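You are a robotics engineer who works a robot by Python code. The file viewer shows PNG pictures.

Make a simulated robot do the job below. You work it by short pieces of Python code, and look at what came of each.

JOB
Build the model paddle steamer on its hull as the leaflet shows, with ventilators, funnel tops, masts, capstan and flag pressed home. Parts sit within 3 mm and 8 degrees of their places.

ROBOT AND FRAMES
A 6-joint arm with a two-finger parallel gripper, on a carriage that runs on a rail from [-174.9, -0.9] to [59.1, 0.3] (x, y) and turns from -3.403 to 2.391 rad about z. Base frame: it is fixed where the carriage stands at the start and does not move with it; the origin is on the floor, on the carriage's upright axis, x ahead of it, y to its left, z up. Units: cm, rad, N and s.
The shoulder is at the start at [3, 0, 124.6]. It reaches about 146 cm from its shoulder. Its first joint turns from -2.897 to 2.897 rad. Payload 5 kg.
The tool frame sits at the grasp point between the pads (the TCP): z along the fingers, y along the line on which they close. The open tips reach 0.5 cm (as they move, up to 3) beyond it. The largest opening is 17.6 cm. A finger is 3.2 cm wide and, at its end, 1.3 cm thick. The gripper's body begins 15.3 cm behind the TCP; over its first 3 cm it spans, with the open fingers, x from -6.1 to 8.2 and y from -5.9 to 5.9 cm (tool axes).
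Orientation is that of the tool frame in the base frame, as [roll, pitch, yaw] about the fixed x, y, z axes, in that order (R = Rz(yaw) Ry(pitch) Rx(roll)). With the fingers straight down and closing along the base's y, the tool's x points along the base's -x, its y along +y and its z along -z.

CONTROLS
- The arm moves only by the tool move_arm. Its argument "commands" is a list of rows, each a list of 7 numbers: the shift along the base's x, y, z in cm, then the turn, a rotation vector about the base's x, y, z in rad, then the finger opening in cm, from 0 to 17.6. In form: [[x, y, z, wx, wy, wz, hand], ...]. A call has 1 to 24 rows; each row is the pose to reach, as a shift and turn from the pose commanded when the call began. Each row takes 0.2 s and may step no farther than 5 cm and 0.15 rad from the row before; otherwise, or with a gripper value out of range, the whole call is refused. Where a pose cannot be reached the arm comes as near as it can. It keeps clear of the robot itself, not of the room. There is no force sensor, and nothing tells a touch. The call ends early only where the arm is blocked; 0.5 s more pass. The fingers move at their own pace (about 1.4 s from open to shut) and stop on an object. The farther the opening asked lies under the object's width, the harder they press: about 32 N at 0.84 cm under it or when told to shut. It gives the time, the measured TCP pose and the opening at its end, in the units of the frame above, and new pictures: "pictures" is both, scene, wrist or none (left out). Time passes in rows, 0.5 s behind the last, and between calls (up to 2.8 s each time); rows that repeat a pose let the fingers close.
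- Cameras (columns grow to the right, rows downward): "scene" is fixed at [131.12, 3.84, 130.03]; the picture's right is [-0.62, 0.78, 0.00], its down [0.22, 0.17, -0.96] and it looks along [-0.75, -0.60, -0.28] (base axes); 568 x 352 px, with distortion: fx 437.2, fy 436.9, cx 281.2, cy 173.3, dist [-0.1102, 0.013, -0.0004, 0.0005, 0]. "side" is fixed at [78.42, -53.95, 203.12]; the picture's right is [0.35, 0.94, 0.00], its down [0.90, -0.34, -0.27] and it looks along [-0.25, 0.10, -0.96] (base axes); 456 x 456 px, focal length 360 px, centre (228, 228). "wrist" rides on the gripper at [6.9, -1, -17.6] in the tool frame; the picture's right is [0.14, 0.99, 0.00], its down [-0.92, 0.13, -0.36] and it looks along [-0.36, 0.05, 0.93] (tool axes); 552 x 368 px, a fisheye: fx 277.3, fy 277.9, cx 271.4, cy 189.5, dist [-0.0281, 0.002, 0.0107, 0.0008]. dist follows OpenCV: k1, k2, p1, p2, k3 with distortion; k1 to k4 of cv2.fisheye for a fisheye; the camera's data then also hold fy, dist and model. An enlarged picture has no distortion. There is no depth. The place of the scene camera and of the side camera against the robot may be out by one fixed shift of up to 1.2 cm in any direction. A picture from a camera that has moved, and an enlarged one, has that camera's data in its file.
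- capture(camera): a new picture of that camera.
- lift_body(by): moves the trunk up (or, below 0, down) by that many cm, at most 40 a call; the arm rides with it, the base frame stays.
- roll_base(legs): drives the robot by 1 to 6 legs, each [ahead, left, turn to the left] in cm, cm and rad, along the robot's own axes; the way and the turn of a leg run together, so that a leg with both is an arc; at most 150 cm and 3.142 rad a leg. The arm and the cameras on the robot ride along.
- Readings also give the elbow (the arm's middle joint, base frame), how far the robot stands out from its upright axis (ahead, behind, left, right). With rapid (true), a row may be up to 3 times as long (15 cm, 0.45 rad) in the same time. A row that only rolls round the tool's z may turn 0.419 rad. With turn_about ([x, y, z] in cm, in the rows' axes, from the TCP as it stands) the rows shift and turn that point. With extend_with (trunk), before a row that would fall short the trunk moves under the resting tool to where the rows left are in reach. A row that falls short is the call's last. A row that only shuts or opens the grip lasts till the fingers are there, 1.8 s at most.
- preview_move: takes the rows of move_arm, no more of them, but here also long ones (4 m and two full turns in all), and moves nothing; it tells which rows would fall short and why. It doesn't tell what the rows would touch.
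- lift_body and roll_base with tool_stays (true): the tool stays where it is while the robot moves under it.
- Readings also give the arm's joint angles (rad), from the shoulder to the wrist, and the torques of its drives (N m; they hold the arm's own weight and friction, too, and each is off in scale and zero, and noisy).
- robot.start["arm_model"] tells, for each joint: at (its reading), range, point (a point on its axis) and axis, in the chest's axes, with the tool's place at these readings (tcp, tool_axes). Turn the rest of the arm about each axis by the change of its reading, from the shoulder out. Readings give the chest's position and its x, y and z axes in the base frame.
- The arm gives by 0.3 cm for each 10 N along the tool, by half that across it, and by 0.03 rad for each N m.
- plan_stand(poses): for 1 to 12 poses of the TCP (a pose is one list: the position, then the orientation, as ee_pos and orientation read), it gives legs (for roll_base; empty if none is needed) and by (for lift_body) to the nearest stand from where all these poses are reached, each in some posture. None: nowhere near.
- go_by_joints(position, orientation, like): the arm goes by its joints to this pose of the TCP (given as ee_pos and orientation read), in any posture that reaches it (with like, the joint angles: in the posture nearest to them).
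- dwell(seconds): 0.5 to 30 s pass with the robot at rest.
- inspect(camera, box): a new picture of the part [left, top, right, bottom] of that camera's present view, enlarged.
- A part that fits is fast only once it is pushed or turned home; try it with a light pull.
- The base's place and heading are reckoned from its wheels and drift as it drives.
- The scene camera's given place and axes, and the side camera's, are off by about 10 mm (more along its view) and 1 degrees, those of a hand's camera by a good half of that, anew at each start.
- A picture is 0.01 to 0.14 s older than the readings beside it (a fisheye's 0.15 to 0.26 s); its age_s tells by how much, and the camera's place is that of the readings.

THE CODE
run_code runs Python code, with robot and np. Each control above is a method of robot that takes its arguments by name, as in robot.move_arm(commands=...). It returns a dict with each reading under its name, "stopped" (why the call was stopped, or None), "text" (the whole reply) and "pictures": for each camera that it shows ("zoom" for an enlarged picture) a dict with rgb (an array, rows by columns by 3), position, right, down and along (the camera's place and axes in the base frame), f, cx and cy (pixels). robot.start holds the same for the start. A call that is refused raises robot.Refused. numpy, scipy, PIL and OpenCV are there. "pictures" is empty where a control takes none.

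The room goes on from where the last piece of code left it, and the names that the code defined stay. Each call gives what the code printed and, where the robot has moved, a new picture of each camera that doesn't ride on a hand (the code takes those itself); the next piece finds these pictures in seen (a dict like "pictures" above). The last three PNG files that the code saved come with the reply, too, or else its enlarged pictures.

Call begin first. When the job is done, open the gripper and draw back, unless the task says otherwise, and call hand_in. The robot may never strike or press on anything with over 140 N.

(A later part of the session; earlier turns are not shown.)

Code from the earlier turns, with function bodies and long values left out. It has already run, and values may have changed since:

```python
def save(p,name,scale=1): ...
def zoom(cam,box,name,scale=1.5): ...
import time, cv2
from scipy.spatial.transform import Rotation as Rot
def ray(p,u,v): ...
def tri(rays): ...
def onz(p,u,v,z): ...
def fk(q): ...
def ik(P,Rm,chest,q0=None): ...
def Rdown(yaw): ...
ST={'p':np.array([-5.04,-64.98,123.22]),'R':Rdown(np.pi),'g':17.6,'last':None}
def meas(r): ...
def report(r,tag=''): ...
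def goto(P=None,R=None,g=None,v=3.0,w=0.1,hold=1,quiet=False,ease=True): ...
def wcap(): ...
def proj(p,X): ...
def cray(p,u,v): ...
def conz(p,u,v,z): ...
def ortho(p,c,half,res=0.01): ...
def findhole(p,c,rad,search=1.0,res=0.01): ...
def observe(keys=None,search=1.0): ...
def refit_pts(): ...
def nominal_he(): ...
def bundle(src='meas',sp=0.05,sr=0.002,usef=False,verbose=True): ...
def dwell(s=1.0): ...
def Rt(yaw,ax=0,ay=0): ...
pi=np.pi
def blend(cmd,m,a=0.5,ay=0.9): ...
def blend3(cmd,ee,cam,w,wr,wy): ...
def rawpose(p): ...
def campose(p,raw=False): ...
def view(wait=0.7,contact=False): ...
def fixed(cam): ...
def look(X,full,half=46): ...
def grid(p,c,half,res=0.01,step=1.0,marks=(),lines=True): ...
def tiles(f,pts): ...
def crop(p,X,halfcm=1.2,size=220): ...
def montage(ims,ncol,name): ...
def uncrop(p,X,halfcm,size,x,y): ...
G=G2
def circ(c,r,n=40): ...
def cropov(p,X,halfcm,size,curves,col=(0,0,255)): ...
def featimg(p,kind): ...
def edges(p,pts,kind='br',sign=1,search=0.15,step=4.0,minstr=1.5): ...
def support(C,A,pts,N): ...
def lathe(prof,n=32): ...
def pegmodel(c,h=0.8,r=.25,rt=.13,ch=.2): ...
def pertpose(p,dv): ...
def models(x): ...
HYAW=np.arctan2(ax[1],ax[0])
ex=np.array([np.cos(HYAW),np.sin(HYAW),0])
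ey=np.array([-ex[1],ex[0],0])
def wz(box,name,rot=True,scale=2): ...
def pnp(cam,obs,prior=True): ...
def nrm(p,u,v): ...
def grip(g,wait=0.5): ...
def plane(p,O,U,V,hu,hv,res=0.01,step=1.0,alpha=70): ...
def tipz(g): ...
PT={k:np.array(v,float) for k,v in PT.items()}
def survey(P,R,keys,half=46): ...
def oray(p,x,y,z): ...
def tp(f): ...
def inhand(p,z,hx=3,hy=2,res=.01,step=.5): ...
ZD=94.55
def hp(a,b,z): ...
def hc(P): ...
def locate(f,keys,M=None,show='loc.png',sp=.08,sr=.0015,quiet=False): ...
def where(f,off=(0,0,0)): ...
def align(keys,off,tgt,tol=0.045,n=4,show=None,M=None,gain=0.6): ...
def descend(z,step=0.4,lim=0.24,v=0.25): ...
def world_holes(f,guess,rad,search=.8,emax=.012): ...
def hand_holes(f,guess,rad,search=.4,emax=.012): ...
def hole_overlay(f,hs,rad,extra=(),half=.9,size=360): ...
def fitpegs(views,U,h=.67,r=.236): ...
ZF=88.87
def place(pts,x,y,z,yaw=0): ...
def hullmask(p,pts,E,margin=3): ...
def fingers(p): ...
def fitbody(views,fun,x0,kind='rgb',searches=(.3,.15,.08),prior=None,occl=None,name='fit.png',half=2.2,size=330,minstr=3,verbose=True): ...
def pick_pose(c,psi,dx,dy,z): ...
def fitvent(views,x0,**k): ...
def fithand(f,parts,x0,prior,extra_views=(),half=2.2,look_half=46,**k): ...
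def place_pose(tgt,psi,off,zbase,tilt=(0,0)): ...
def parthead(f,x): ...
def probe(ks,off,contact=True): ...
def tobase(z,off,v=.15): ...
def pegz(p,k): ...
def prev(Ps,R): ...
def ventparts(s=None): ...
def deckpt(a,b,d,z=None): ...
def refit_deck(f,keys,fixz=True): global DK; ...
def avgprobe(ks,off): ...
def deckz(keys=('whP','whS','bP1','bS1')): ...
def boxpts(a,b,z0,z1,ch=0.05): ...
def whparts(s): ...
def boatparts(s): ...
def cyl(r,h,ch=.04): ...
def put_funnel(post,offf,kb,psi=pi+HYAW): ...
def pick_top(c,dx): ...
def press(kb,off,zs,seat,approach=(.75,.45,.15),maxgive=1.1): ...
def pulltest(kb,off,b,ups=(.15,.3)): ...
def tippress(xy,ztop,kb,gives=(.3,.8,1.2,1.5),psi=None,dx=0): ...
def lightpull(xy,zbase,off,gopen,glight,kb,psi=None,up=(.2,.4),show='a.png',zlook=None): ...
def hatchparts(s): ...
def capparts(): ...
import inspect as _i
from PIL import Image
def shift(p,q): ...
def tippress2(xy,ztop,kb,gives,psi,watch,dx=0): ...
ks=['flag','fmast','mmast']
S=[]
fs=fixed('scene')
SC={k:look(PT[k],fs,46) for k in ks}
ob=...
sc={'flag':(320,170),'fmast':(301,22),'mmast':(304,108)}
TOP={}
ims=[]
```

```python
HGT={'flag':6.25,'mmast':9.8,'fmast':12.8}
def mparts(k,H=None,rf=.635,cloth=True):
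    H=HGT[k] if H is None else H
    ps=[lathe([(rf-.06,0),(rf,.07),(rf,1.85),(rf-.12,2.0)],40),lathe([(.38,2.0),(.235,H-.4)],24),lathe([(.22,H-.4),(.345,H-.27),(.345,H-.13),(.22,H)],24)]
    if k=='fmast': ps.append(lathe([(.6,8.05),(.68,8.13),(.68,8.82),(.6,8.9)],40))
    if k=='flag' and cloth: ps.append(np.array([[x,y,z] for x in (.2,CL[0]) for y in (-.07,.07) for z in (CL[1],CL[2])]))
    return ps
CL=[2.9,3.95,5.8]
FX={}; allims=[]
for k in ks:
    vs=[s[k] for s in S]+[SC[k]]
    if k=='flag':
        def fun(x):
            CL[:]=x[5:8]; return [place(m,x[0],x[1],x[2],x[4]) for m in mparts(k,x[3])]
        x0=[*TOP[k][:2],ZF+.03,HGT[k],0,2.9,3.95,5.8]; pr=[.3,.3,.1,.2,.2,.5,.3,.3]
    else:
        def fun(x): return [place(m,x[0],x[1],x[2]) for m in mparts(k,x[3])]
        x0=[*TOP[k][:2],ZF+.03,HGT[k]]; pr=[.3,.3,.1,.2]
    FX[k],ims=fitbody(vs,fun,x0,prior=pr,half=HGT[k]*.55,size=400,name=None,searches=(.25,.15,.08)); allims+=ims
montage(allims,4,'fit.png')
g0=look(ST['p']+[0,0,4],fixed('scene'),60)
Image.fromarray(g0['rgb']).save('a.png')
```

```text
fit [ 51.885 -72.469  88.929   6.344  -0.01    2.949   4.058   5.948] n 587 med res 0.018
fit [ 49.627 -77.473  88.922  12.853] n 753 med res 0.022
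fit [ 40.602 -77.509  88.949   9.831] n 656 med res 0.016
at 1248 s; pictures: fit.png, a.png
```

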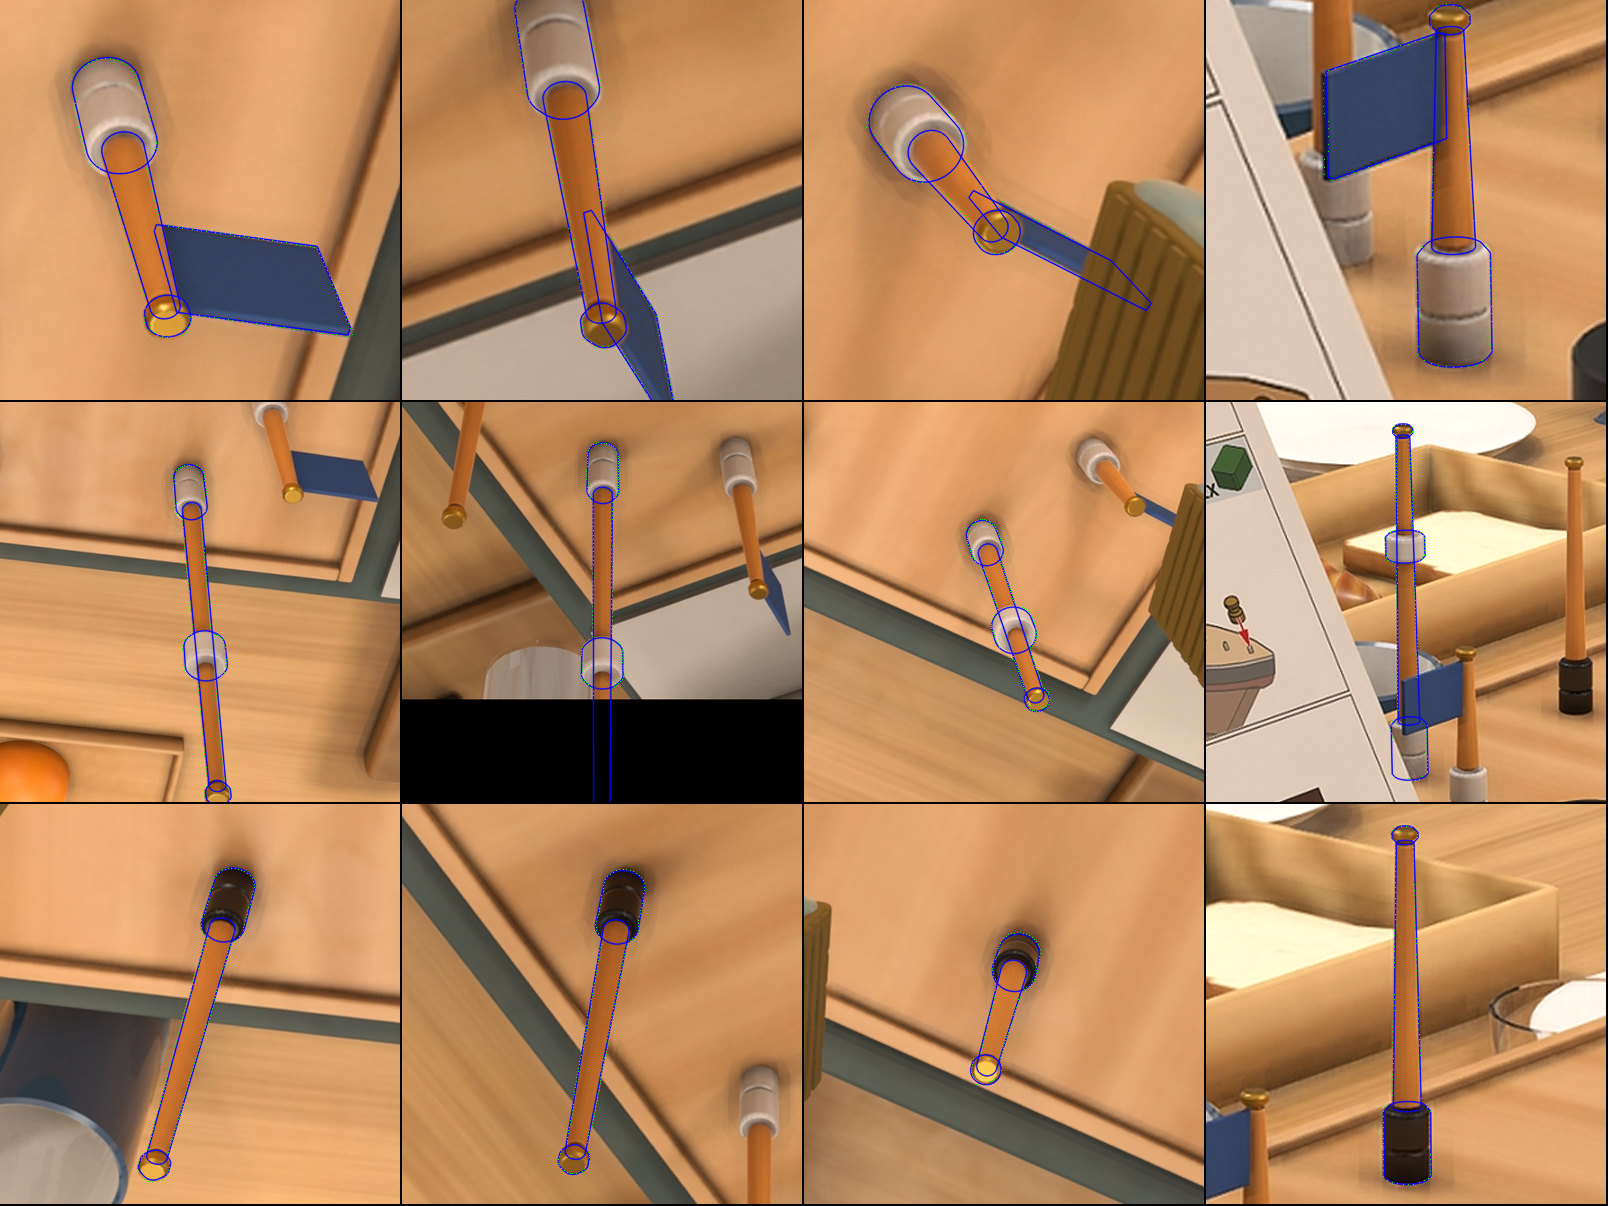

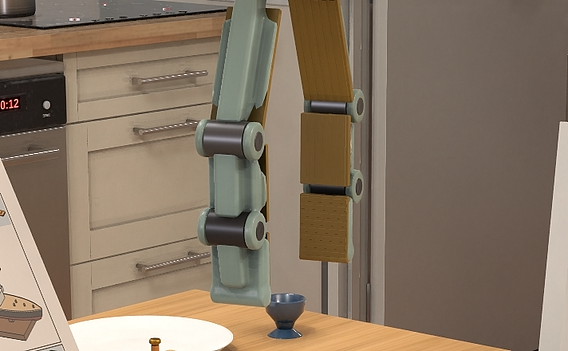

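```python
HGT={'flag':6.35,'mmast':9.85,'fmast':12.85}; CL[:]=[2.95,4.06,5.95]
Pq=np.array([42,-62,108.]); C,_A=campose(fixed('scene')); yw=np.arctan2(*(C-Pq)[[1,0]])
goto([43,-73,109],quiet=True); goto(Pq,Rt(yw),g=1.3,quiet=True); dwell(1.5)
fs=fixed('scene'); g0=look(Pq+[0,0,6],fs,75)
I=plane(g0,Pq,ST['R'][:,1],[0,0,-1],(-7,7),(-16,4),res=.02,step=1,alpha=60); I.save('a.png'); print(ST['last']['finger_gap'])
```

```text
1.32
at 1253 s; pictures: scene, side, a.png
```

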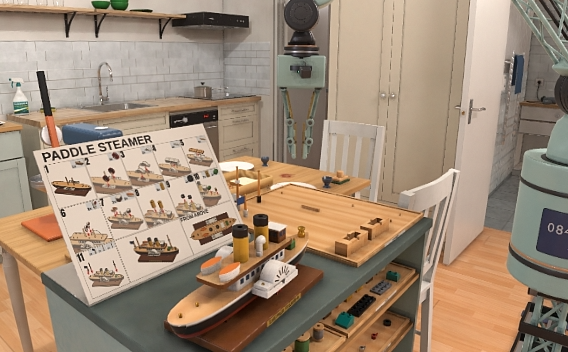

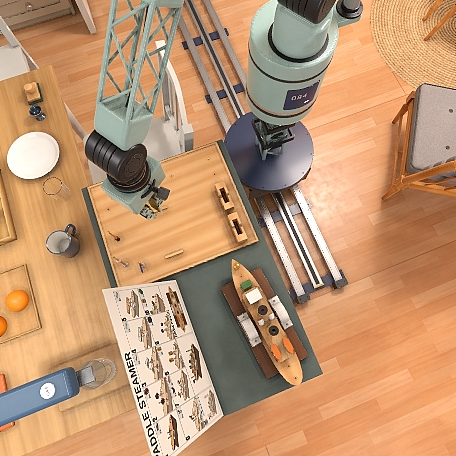

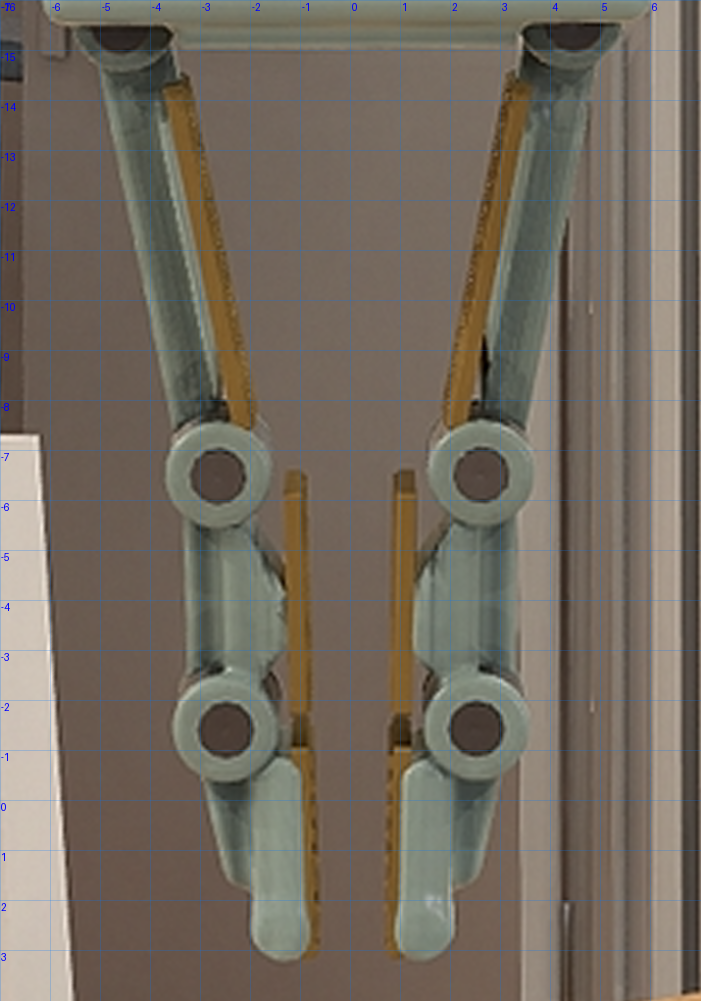

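```python
ZB=88.92
def refit(k,f,xy,yaw=0,name='fit.png'):
    v=look(np.r_[xy[:2],ZB+HGT[k]*.5],f,60)
    fun=lambda x:[place(m,x[0],x[1],ZB,x[2]) for m in mparts(k)]
    x,_=fitbody([v],fun,[xy[0],xy[1],yaw],prior=[.3,.3,.1 if k=='flag' else .001],half=max(2.5,HGT[k]*.4),size=450,name=name,searches=(.25,.15,.08)); return x
k='fmast'; c=FX[k][:2].copy()
grip(3.4,0)
P,R=pick_pose(c,pi/2,0,0,106.5); goto([P[0],P[1],108],R,quiet=True); goto(P,quiet=True)
f=view(); x=refit(k,f,c,name='a.png'); print(f['tool'][0].round(2))
P,R=pick_pose(x,pi/2,0,0,97); goto(P,v=1.5)
f=view(); x=refit(k,f,x,name='b.png'); print(f['tool'][0].round(2))
```

```text
fit [ 49.636 -77.44   -0.   ] n 134 med res 0.013
[ 49.57 -77.48 106.54]
 t 1260.5 pos [ 49.66 -77.37  97.  ] err [0.02 0.07 0.  ] rot [ 1.  1. -6.] gap 3.44 stop None
fit [ 49.606 -77.387   0.   ] n 258 med res 0.011
[ 49.63 -77.37  96.94]
at 1261 s; pictures: scene, side, a.png, b.png
```

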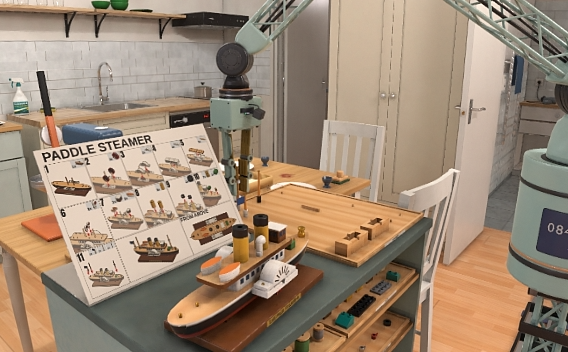

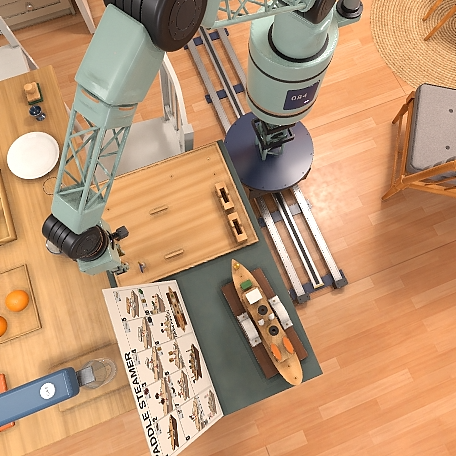

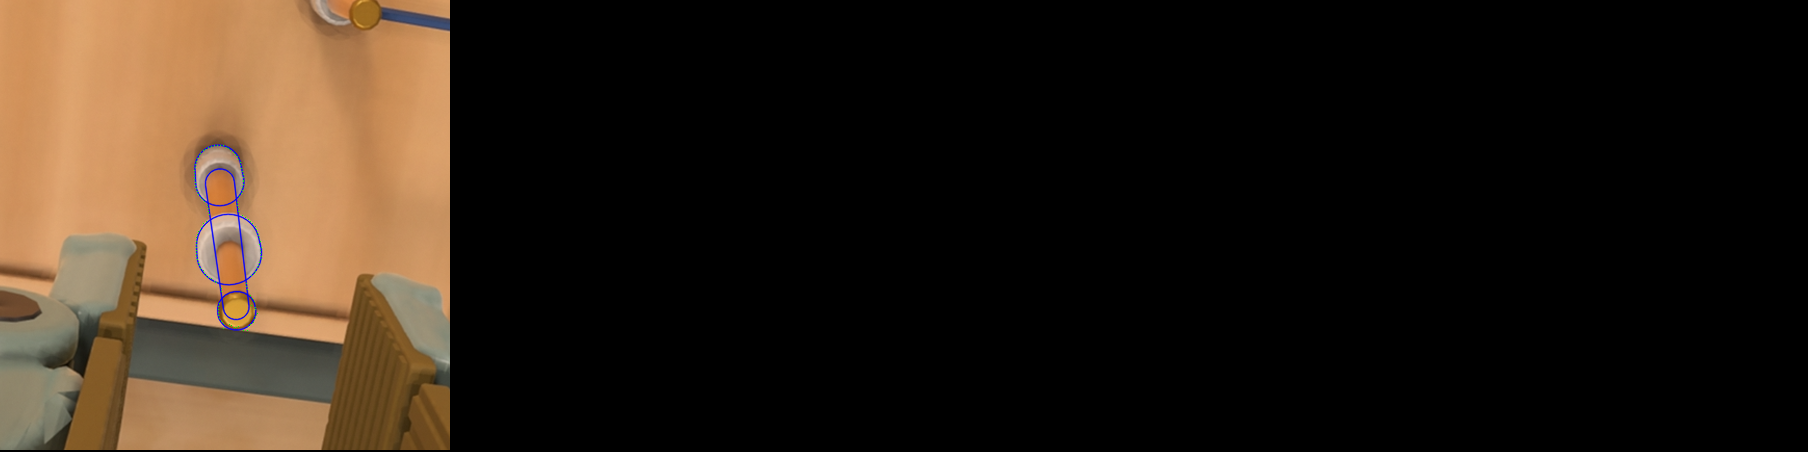

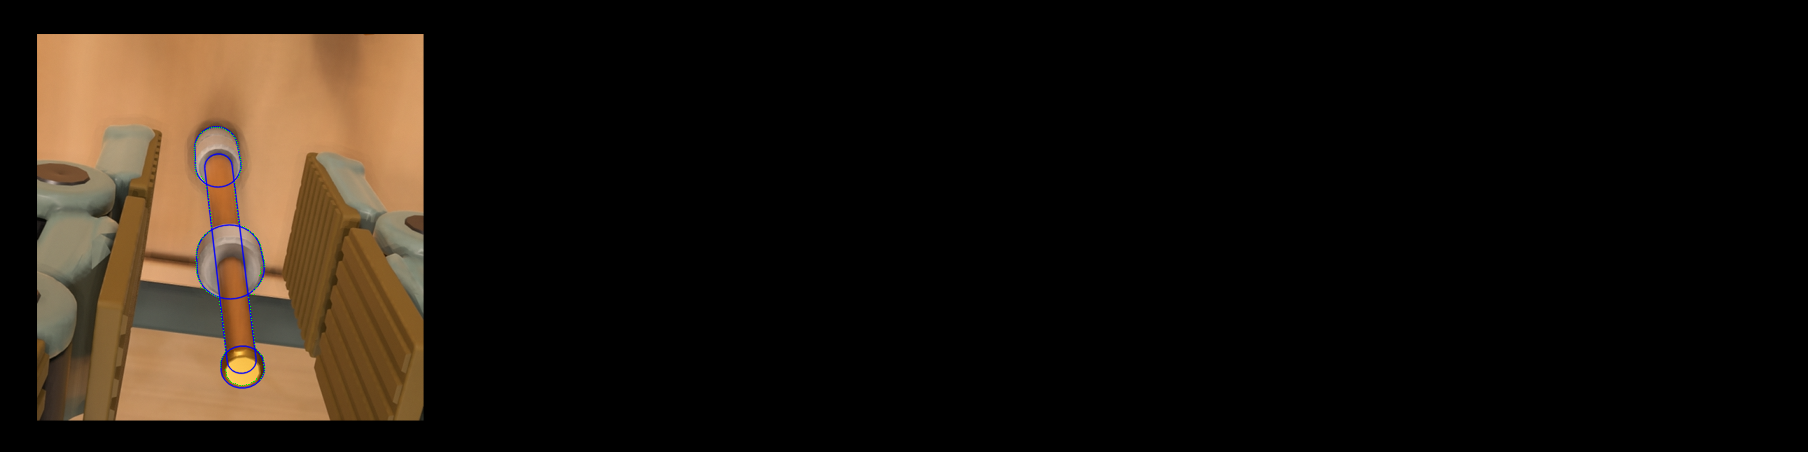

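```python
goto([49.62,-77.44,93.2],v=1,quiet=True); descend(92.15)
f=view(); x=refit(k,f,x,name=None); rel=f['tool'][1].T@(np.r_[x[:2],ZB]-f['tool'][0]); print('rel',rel.round(3))
if abs(rel[1])>.05: goto(ST['p']+ST['R'][:,1]*rel[1]*.8,quiet=True)
grip(2.0,.5); r=grip(0.6,.8); print('gap',r['finger_gap'])
f=view(); xm,_=fithand(f,mparts(k),[rel[0],0,rel[2],0,0,0],[.2,.1,.1,.03,.03,.001],half=5,look_half=75,name='a.png',size=450)
goto(ST['p']+[0,0,1.5],v=.3,quiet=True); goto(ST['p']+[0,0,8],v=1.5)
f=view(); xm,_=fithand(f,mparts(k),xm,[.2,.1,.1,.03,.03,.001],half=5,look_half=75,name='b.png',size=450); print(f['gap'])
```

```text
down 92.80:(0.01 -0.02 -0.03) 92.40:(-0.05 0.11 -0.17) 92.15:(-0.06 0.07 -0.03)
fit [ 49.598 -77.418   0.   ] n 258 med res 0.012
rel [-0.017  0.048  3.21 ]
gap 1.31
fit [-0.039 -0.039  3.197  0.007 -0.004  0.   ] n 56 med res 0.006
 t 1273.2 pos [ 49.49 -77.37 101.71] err [-0.13  0.07  0.06] rot [ 1.  1. -6.] gap 1.31 stop None
fit [-0.041 -0.024  3.189  0.004 -0.004 -0.   ] n 56 med res 0.004
1.31
at 1274 s; pictures: scene, side, a.png, b.png
```

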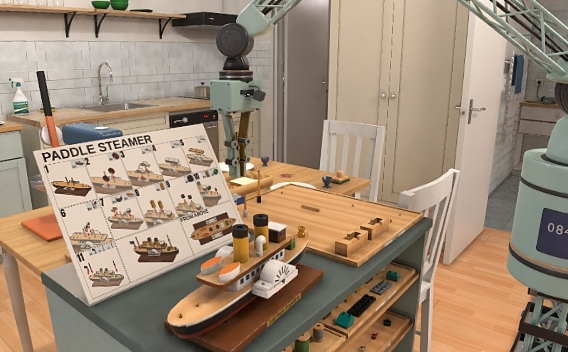

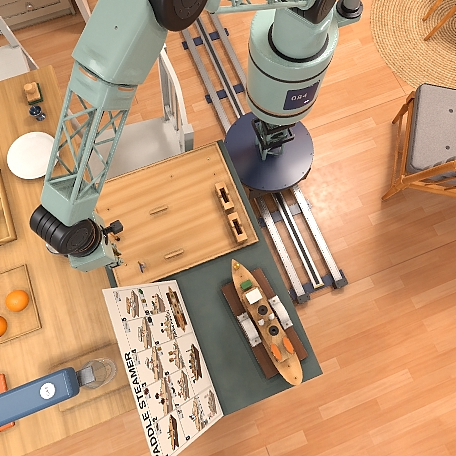

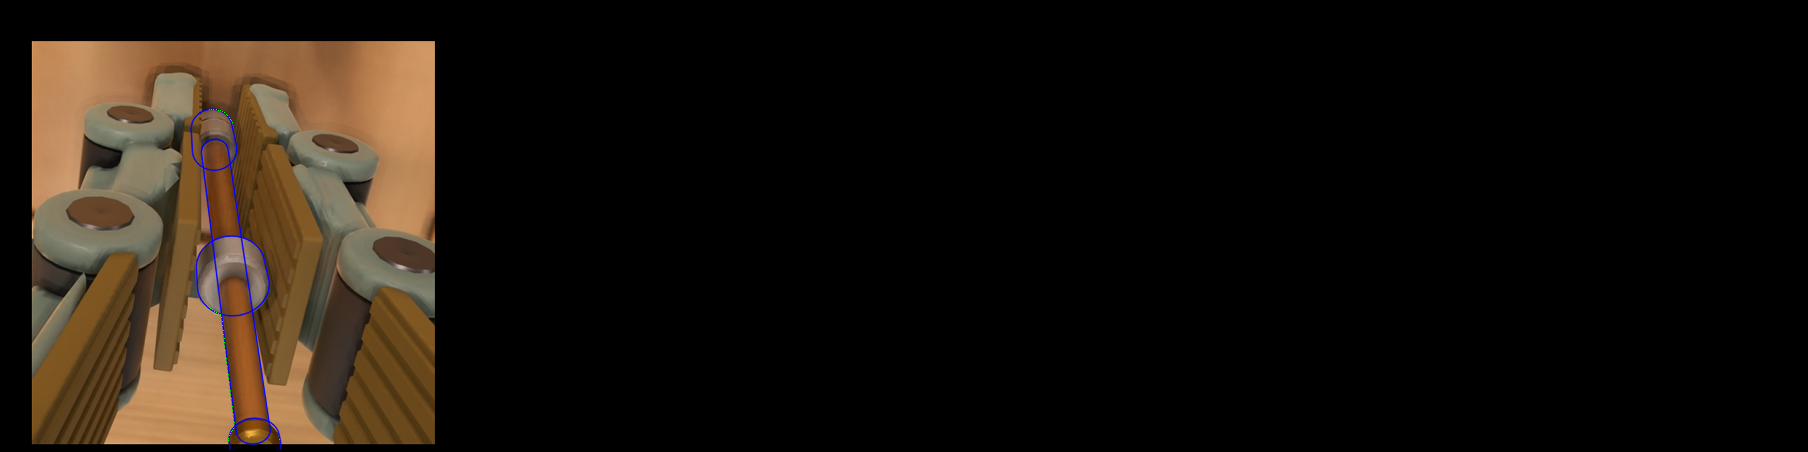

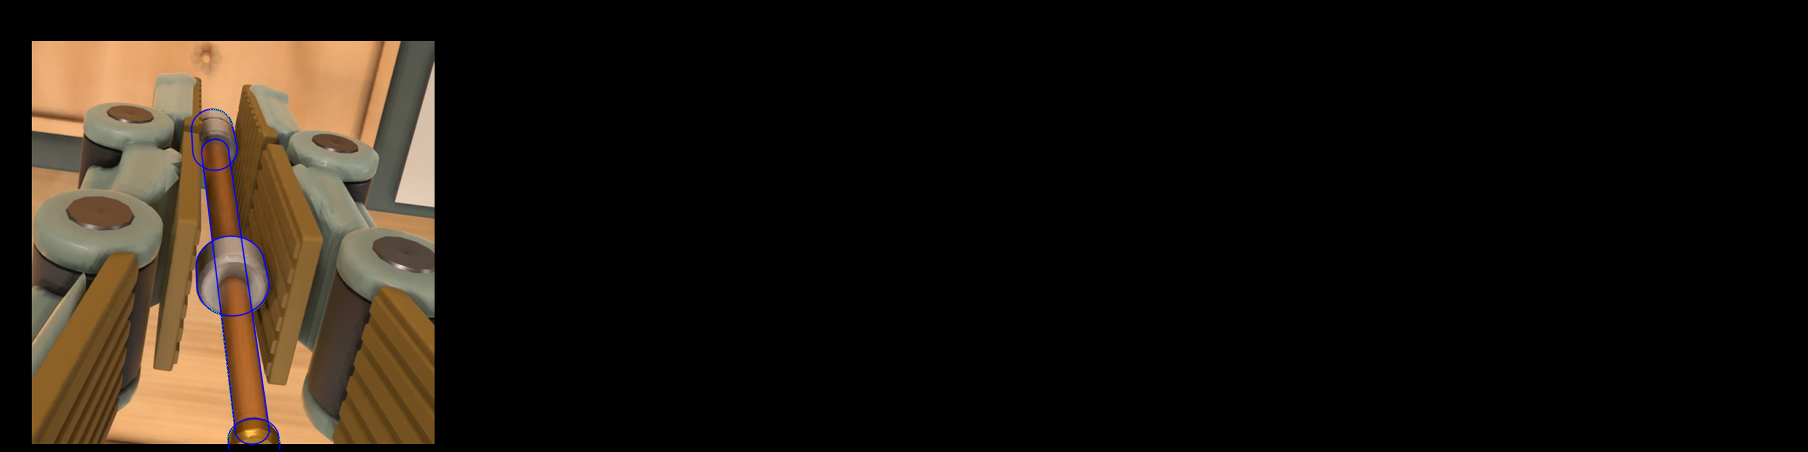

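```python
goto([ST['p'][0],ST['p'][1],109],quiet=True); goto([50,-54,109],quiet=True)
off=xm[:3].copy(); off[1]*=.5
P,R=place_pose(G['fm'],HYAW,off,ZD+3.5)
goto([P[0],P[1],109],R); goto(P,v=1.5)
f=view(); locate(f,['fm','hatch']); where(f,off)
xm2,_=fithand(f,mparts(k),xm,[.2,.1,.1,.03,.03,.001],half=5,look_half=75,name='b.png',size=450,extra_views=['scene'])
```

```text
t 1281.6 pos [ 66.84 -44.81 108.91] err [-0.04  0.04 -0.09] rot [-1. -7. -1.] gap 1.31 stop None
 t 1283.7 pos [ 66.84 -44.87 101.16] err [-0.04 -0.02 -0.08] rot [-3. -1.  0.] gap 1.31 stop None
locate shift [-0.068  0.034 -0.002] [ 0.3 -0.  -0.1] {'fm': (30, 0.008), 'hatch': (160, 0.003)}
hull coords [-14.928  -0.047  97.958] rot(ex,ey,z) mrad [   -0.1    -3.2 -3141.2]
fit [-0.338  0.017  3.221  0.001 -0.024 -0.   ] n 68 med res 0.005
at 1284 s; pictures: scene, side, loc.png, b.png
```

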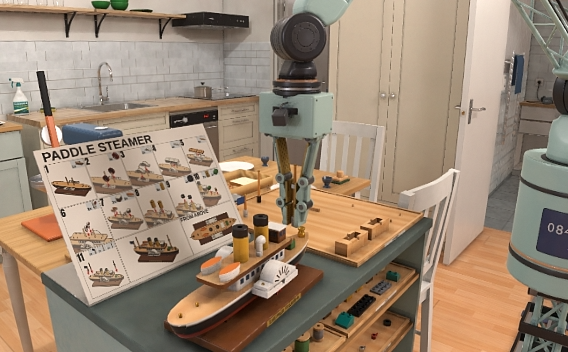

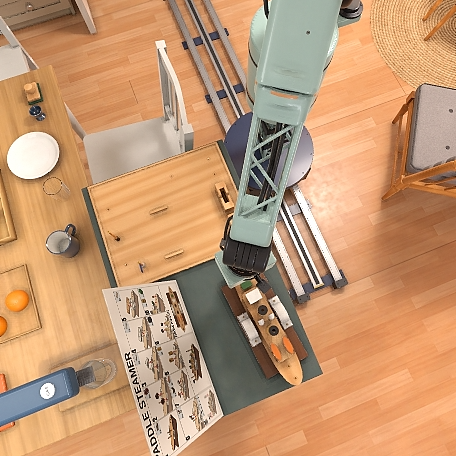

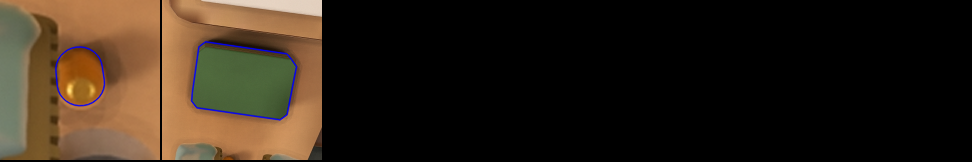

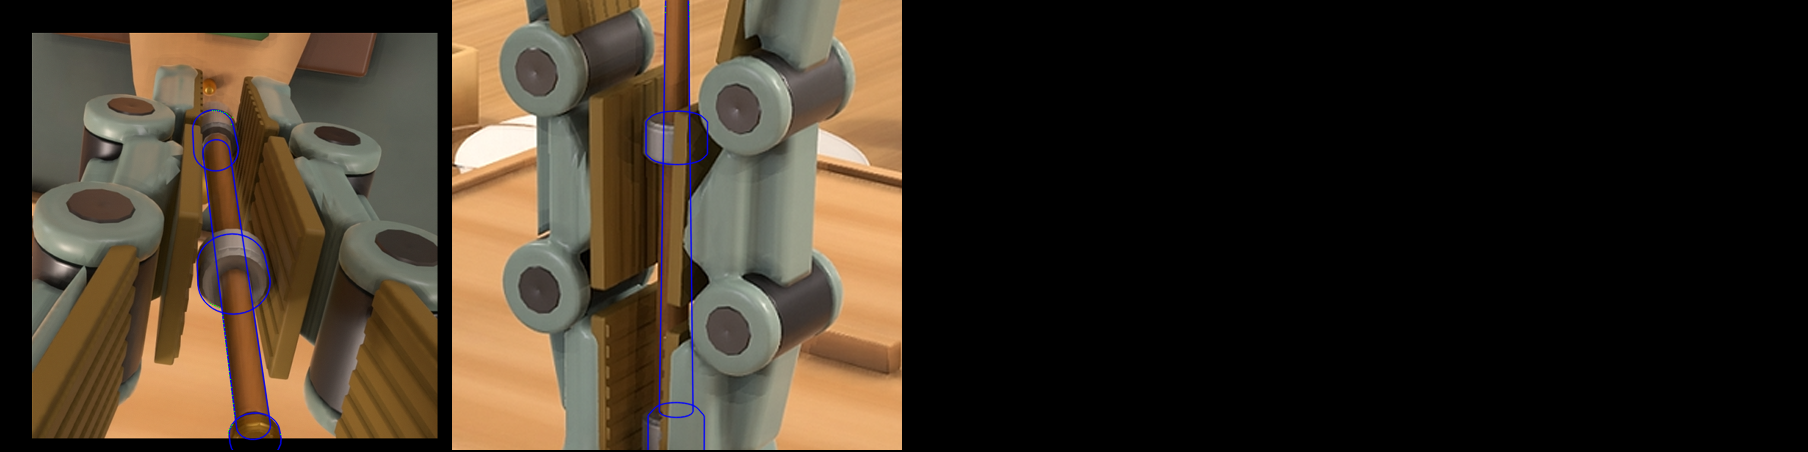

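```python
def inhand(f,parts,x):
    P,R=f['tool']; Rl=Rot.from_rotvec([x[3],x[4],0]).as_matrix()@Rot.from_euler('z',x[5]).as_matrix()@np.diag([1.,-1,-1])
    return [(m@Rl.T+x[:3])@R.T+P for m in parts]
def overlay(p,parts,c,half,size=400,draw=True):
    im=crop(p,c,half,size).copy(); u,v=proj(p,c); C,A=campose(p); sc=half*p['f']/((c-C)@A[:,2])
    if draw:
        for m in parts: cv2.polylines(im,[cv2.convexHull(((proj(p,m)-[u-sc,v-sc])*size/2/sc*16).astype('int32'))],True,(0,0,255),1,cv2.LINE_AA,4)
    return im
ps=inhand(f,mparts(k),xm); ims=[]
for i in (0,3,2):
    c=ps[i].mean(0); v=look(c,f); ims+=[overlay(v,ps,c,1.4,draw=False),overlay(v,ps,c,1.4)]
c=ps[0].mean(0); v=look(c,fixed('scene')); ims+=[overlay(v,ps,c,2,draw=False),overlay(v,ps,c,2)]
montage(ims,4,'a.png')
```

```text
at 1284 s; pictures: a.png
```

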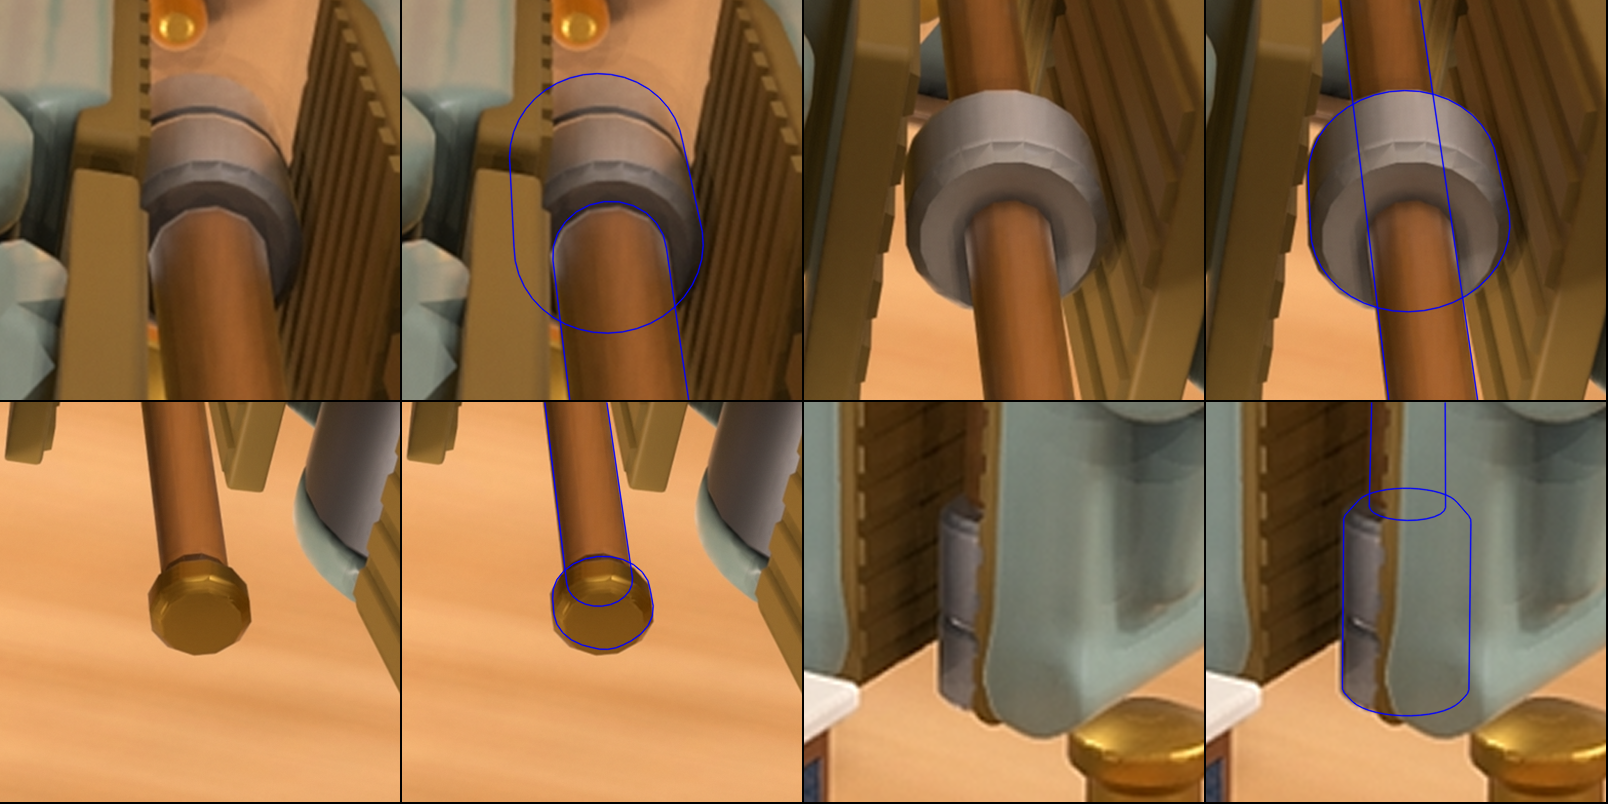

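```python
off=np.array([-.04,-.02,3.19]); kb=['hatch']
goto(ST['p']+.06*ex+.03*ey,quiet=True)
tobase(96.9,off,v=.6); f=view(); locate(f,kb,show=None); where(f,off)
tobase(95.23+.4,off,v=.4)
f=align(kb,off,hc(G['fm'])[:2],show=None); print(hc(G['fm']))
res=press(kb,off,(.1,.4),ZD,approach=(.75,.45,.2),maxgive=.5)
c=np.r_[G['fm'][:2],95.6]; p=look(c,fixed('scene')); f=view(); v=look(c,f)
montage([crop(p,c,2.5,450),crop(v,c,2,450)],2,'a.png')
```

```text
locate shift [-0.05   0.029  0.026] [0.2 0.1 0. ] {'hatch': (160, 0.003)}
hull coords [-14.813   0.053  96.85 ] rot(ex,ey,z) mrad [    1.3    -2.  -3141.5]
locate shift [-0.044  0.011 -0.004] [0.2 0.2 0.3] {'hatch': (160, 0.005)}
hull coords [-14.831   0.119  95.623] rot(ex,ey,z) mrad [    1.     -3.5 -3140.9]
hull coords [-14.866  -0.026  95.623] rot(ex,ey,z) mrad [    0.     -3.1 -3141.2]
hull coords [-14.866  -0.029  95.624] rot(ex,ey,z) mrad [    0.     -3.2 -3141.1]
hull coords [-14.781   0.027  95.624] rot(ex,ey,z) mrad [  -0.3    3.6 3141.6]
[-14.825  -0.001  95.222]
cmd base z 95.30  true [-14.79   0.03  95.25] give [-0.08  0.04 -0.05] tq -69.35 -12.54 gap 1.31
cmd base z 95.00  true [-14.79   0.03  94.92] give [-0.08  0.04 -0.08] tq -69.64 -11.43 gap 1.31
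cmd base z 94.75  true [-14.79   0.04  94.79] give [-0.08  0.05  0.04] tq -69.69 -12.69 gap 1.31
cmd base z 94.45  true [-14.8    0.02  94.65] give [-0.09  0.03  0.2 ] tq -67.7 -10.83 gap 1.31
cmd base z 94.15  true [-14.79   0.02  94.6 ] give [-0.08  0.03  0.45] tq -61.0 -8.75 gap 1.31
at 1299 s; pictures: scene, side, a.png
```

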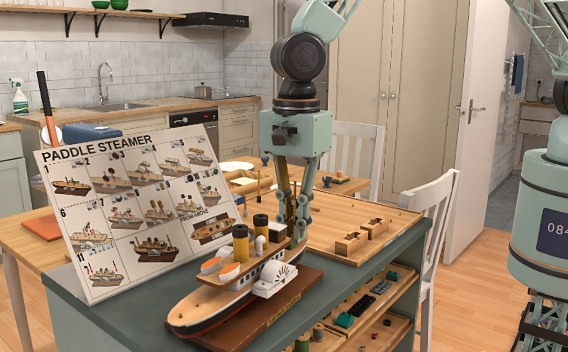

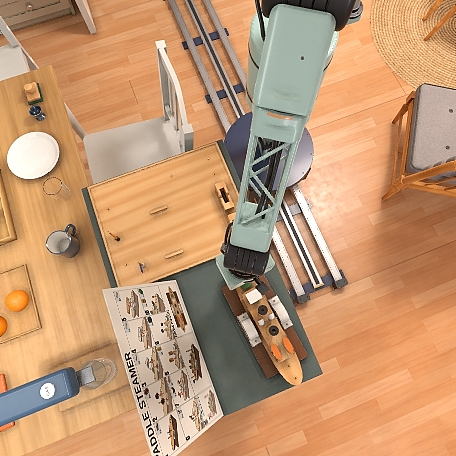

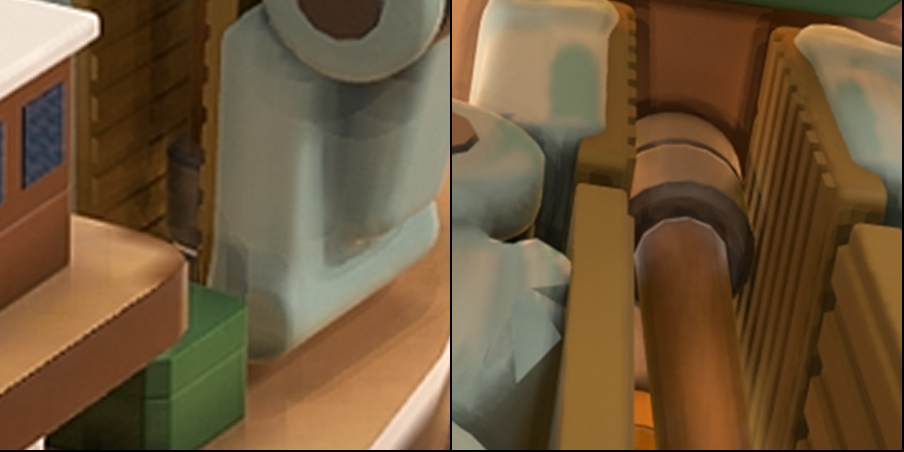

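```python
tobase(ZD-.1,off); grip(0.0,.6); f,b,d=probe(kb,off)
for dz in (.5,.8,1.05):
    tobase(ZD-dz,off); f,b,d=probe(kb,off)
    if b[2]<94.33: break
v=look(c,f); ps=inhand(f,mparts(k),xm)
montage([overlay(v,ps,c,2,450),overlay(look(ps[2].mean(0),f),ps,ps[2].mean(0),1.4,450)],2,'a.png')
```

```text
cmd base z 94.45  true [-14.77   0.01  94.55] give [-0.07  0.02  0.1 ] tq -65.02 -8.85 gap 1.31
cmd base z 94.05  true [-14.76   0.01  94.54] give [-0.05  0.03  0.49] tq -56.62 -8.07 gap 1.31
cmd base z 93.75  true [-14.76   0.01  94.51] give [-0.06  0.03  0.76] tq -52.05 -5.72 gap 1.31
cmd base z 93.50  true [-14.75   0.01  94.17] give [-0.04  0.02  0.67] tq -53.53 -6.46 gap 1.31
at 1306 s; pictures: scene, side, a.png
```

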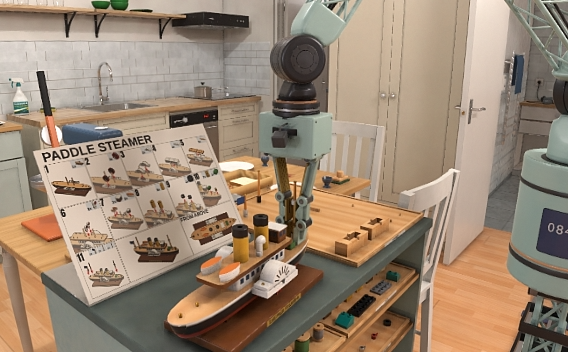

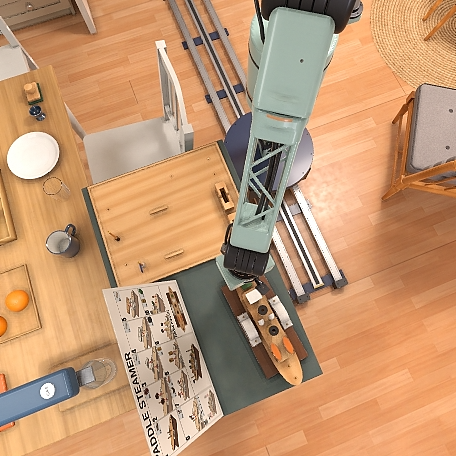

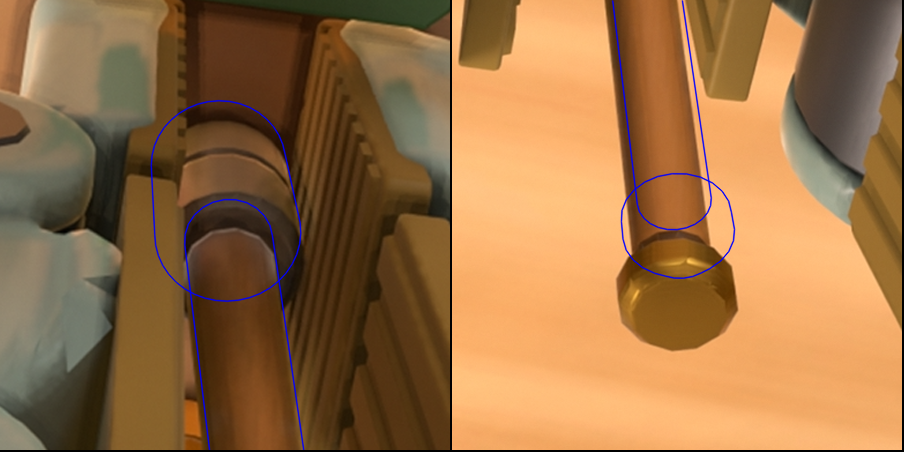

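```python
tobase(94.2,off,v=.3); grip(1.75,.6)
top=np.r_[G['fm'][:2],ZD+HGT[k]-.2]
tobase(94.5,off); f,b,d=probe(kb,off); t0=look(top,fixed('scene'))
grip(1.17,.7); f,b,d=probe(kb,off); tp=[t0,look(top,fixed('scene'))]
for u in (.15,.35):
    tobase(94.5+u,off); f,b,d=probe(kb,off); tp.append(look(top,fixed('scene')))
grip(2.4,.6); tp.append(look(top,fixed('scene')))
montage([crop(p,top,1.5,300) for p in tp],5,'a.png')
```

```text
cmd base z 94.50  true [-14.75   0.01  94.37] give [-0.05  0.01 -0.13] tq -68.24 -11.2 gap 1.66
cmd base z 94.50  true [-14.76   0.01  94.36] give [-0.05  0.02 -0.14] tq -70.41 -11.47 gap 1.31
cmd base z 94.65  true [-14.76   0.01  94.58] give [-0.05  0.02 -0.07] tq -71.47 -12.06 gap 1.31
cmd base z 94.85  true [-14.8    0.01  94.76] give [-0.09  0.02 -0.09] tq -71.18 -12.14 gap 1.31
at 1316 s; pictures: scene, side, a.png
```

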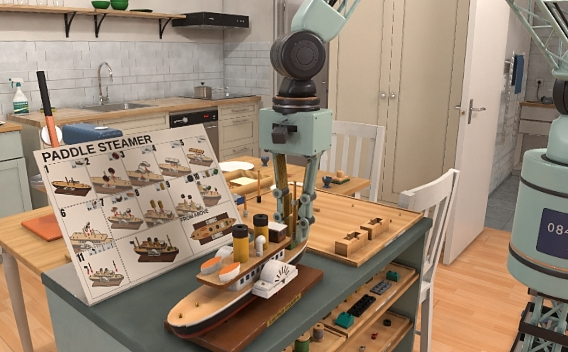

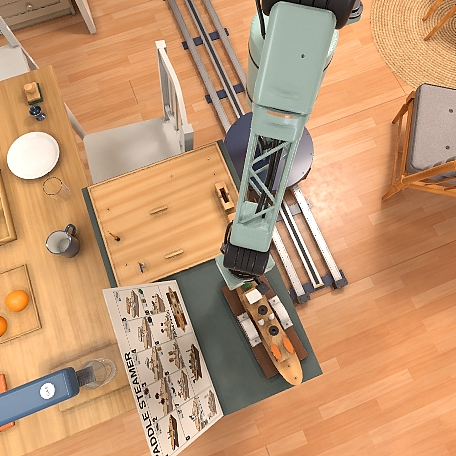

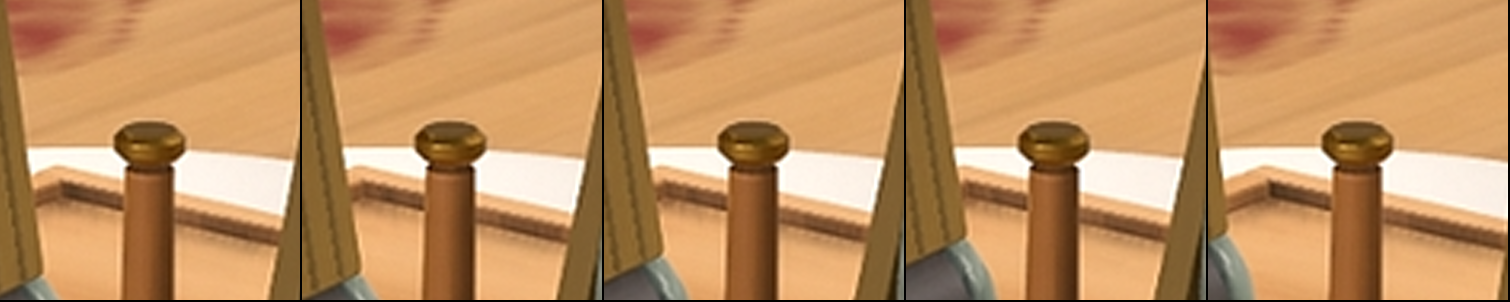

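```python
grip(3.4,.5); goto(ST['p']+[0,0,3],v=1,quiet=True); goto([ST['p'][0],ST['p'][1],113],v=2,quiet=True)
dwell(.5); fm_ref=look(top,fixed('scene'))
goto([48,-58,113],Rt(pi/2),quiet=True)
Pq=np.array([46,-62,102.]); C,_A=campose(fixed('scene')); yw=np.arctan2(*(C-Pq)[[1,0]])+pi/2
goto(Pq,Rt(yw),quiet=True); dwell(1)
fs=fixed('scene'); g0=look(Pq+[0,0,18],fs,90)
I=plane(g0,Pq,-ST['R'][:,0],[0,0,-1],(-13,11),(-32,-5),res=.035,step=2,alpha=60); I.save('a.png')
Image.fromarray(look(np.array([60,-77,110.]),fixed('side'),60)['rgb']).save('b.png')
```

```text
at 1328 s; pictures: scene, side, a.png, b.png
```

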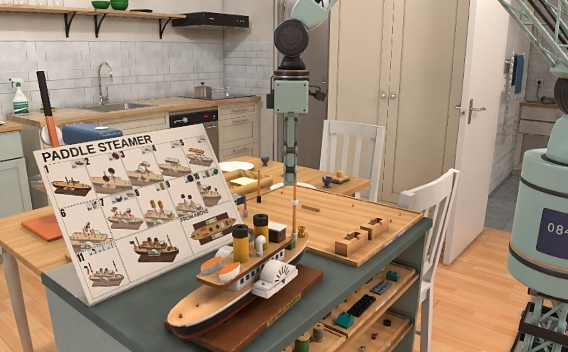

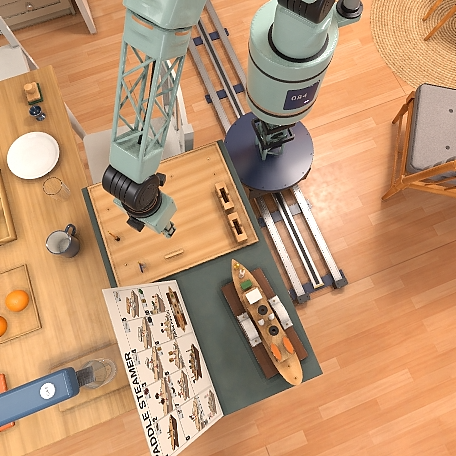

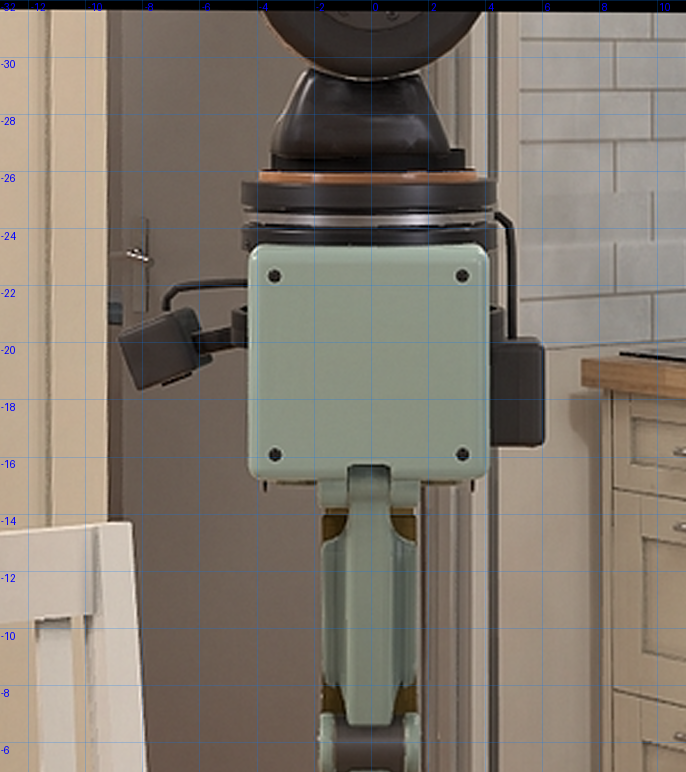

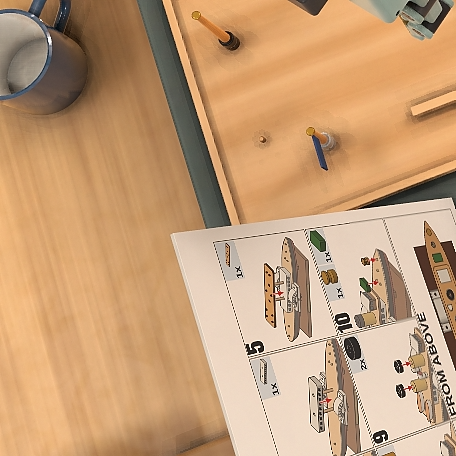

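```python
k='flag'; x=np.array([FX[k][0],FX[k][1],-.01])
P,R=pick_pose(x,pi,0,0,100); goto([48,-66,104],R,quiet=True); goto([P[0],P[1],104],quiet=True); goto(P,v=2)
f=view(); x=refit(k,f,x,x[2],name='a.png')
P,R=pick_pose(x,pi,0,0,93.2); goto(P,v=1.2,quiet=True); descend(92.15)
f=view(); x=refit(k,f,x,x[2],name='b.png'); rel=f['tool'][1].T@(np.r_[x[:2],ZB]-f['tool'][0]); print('rel',rel.round(3))
```

```text
t 1333.2 pos [ 51.89 -72.63 100.03] err [ 0.   -0.16  0.03] rot [ 7.  2. -8.] gap 3.4 stop None
fit [ 51.871 -72.494  -0.033] n 177 med res 0.005
down 92.80:(0.03 -0.10 0.01) 92.40:(-0.09 0.06 0.05) 92.15:(0.09 0.09 -0.08)
fit [ 51.841 -72.486  -0.033] n 273 med res 0.006
rel [ 0.054 -0.065  3.202]
at 1338 s; pictures: scene, side, a.png, b.png
```

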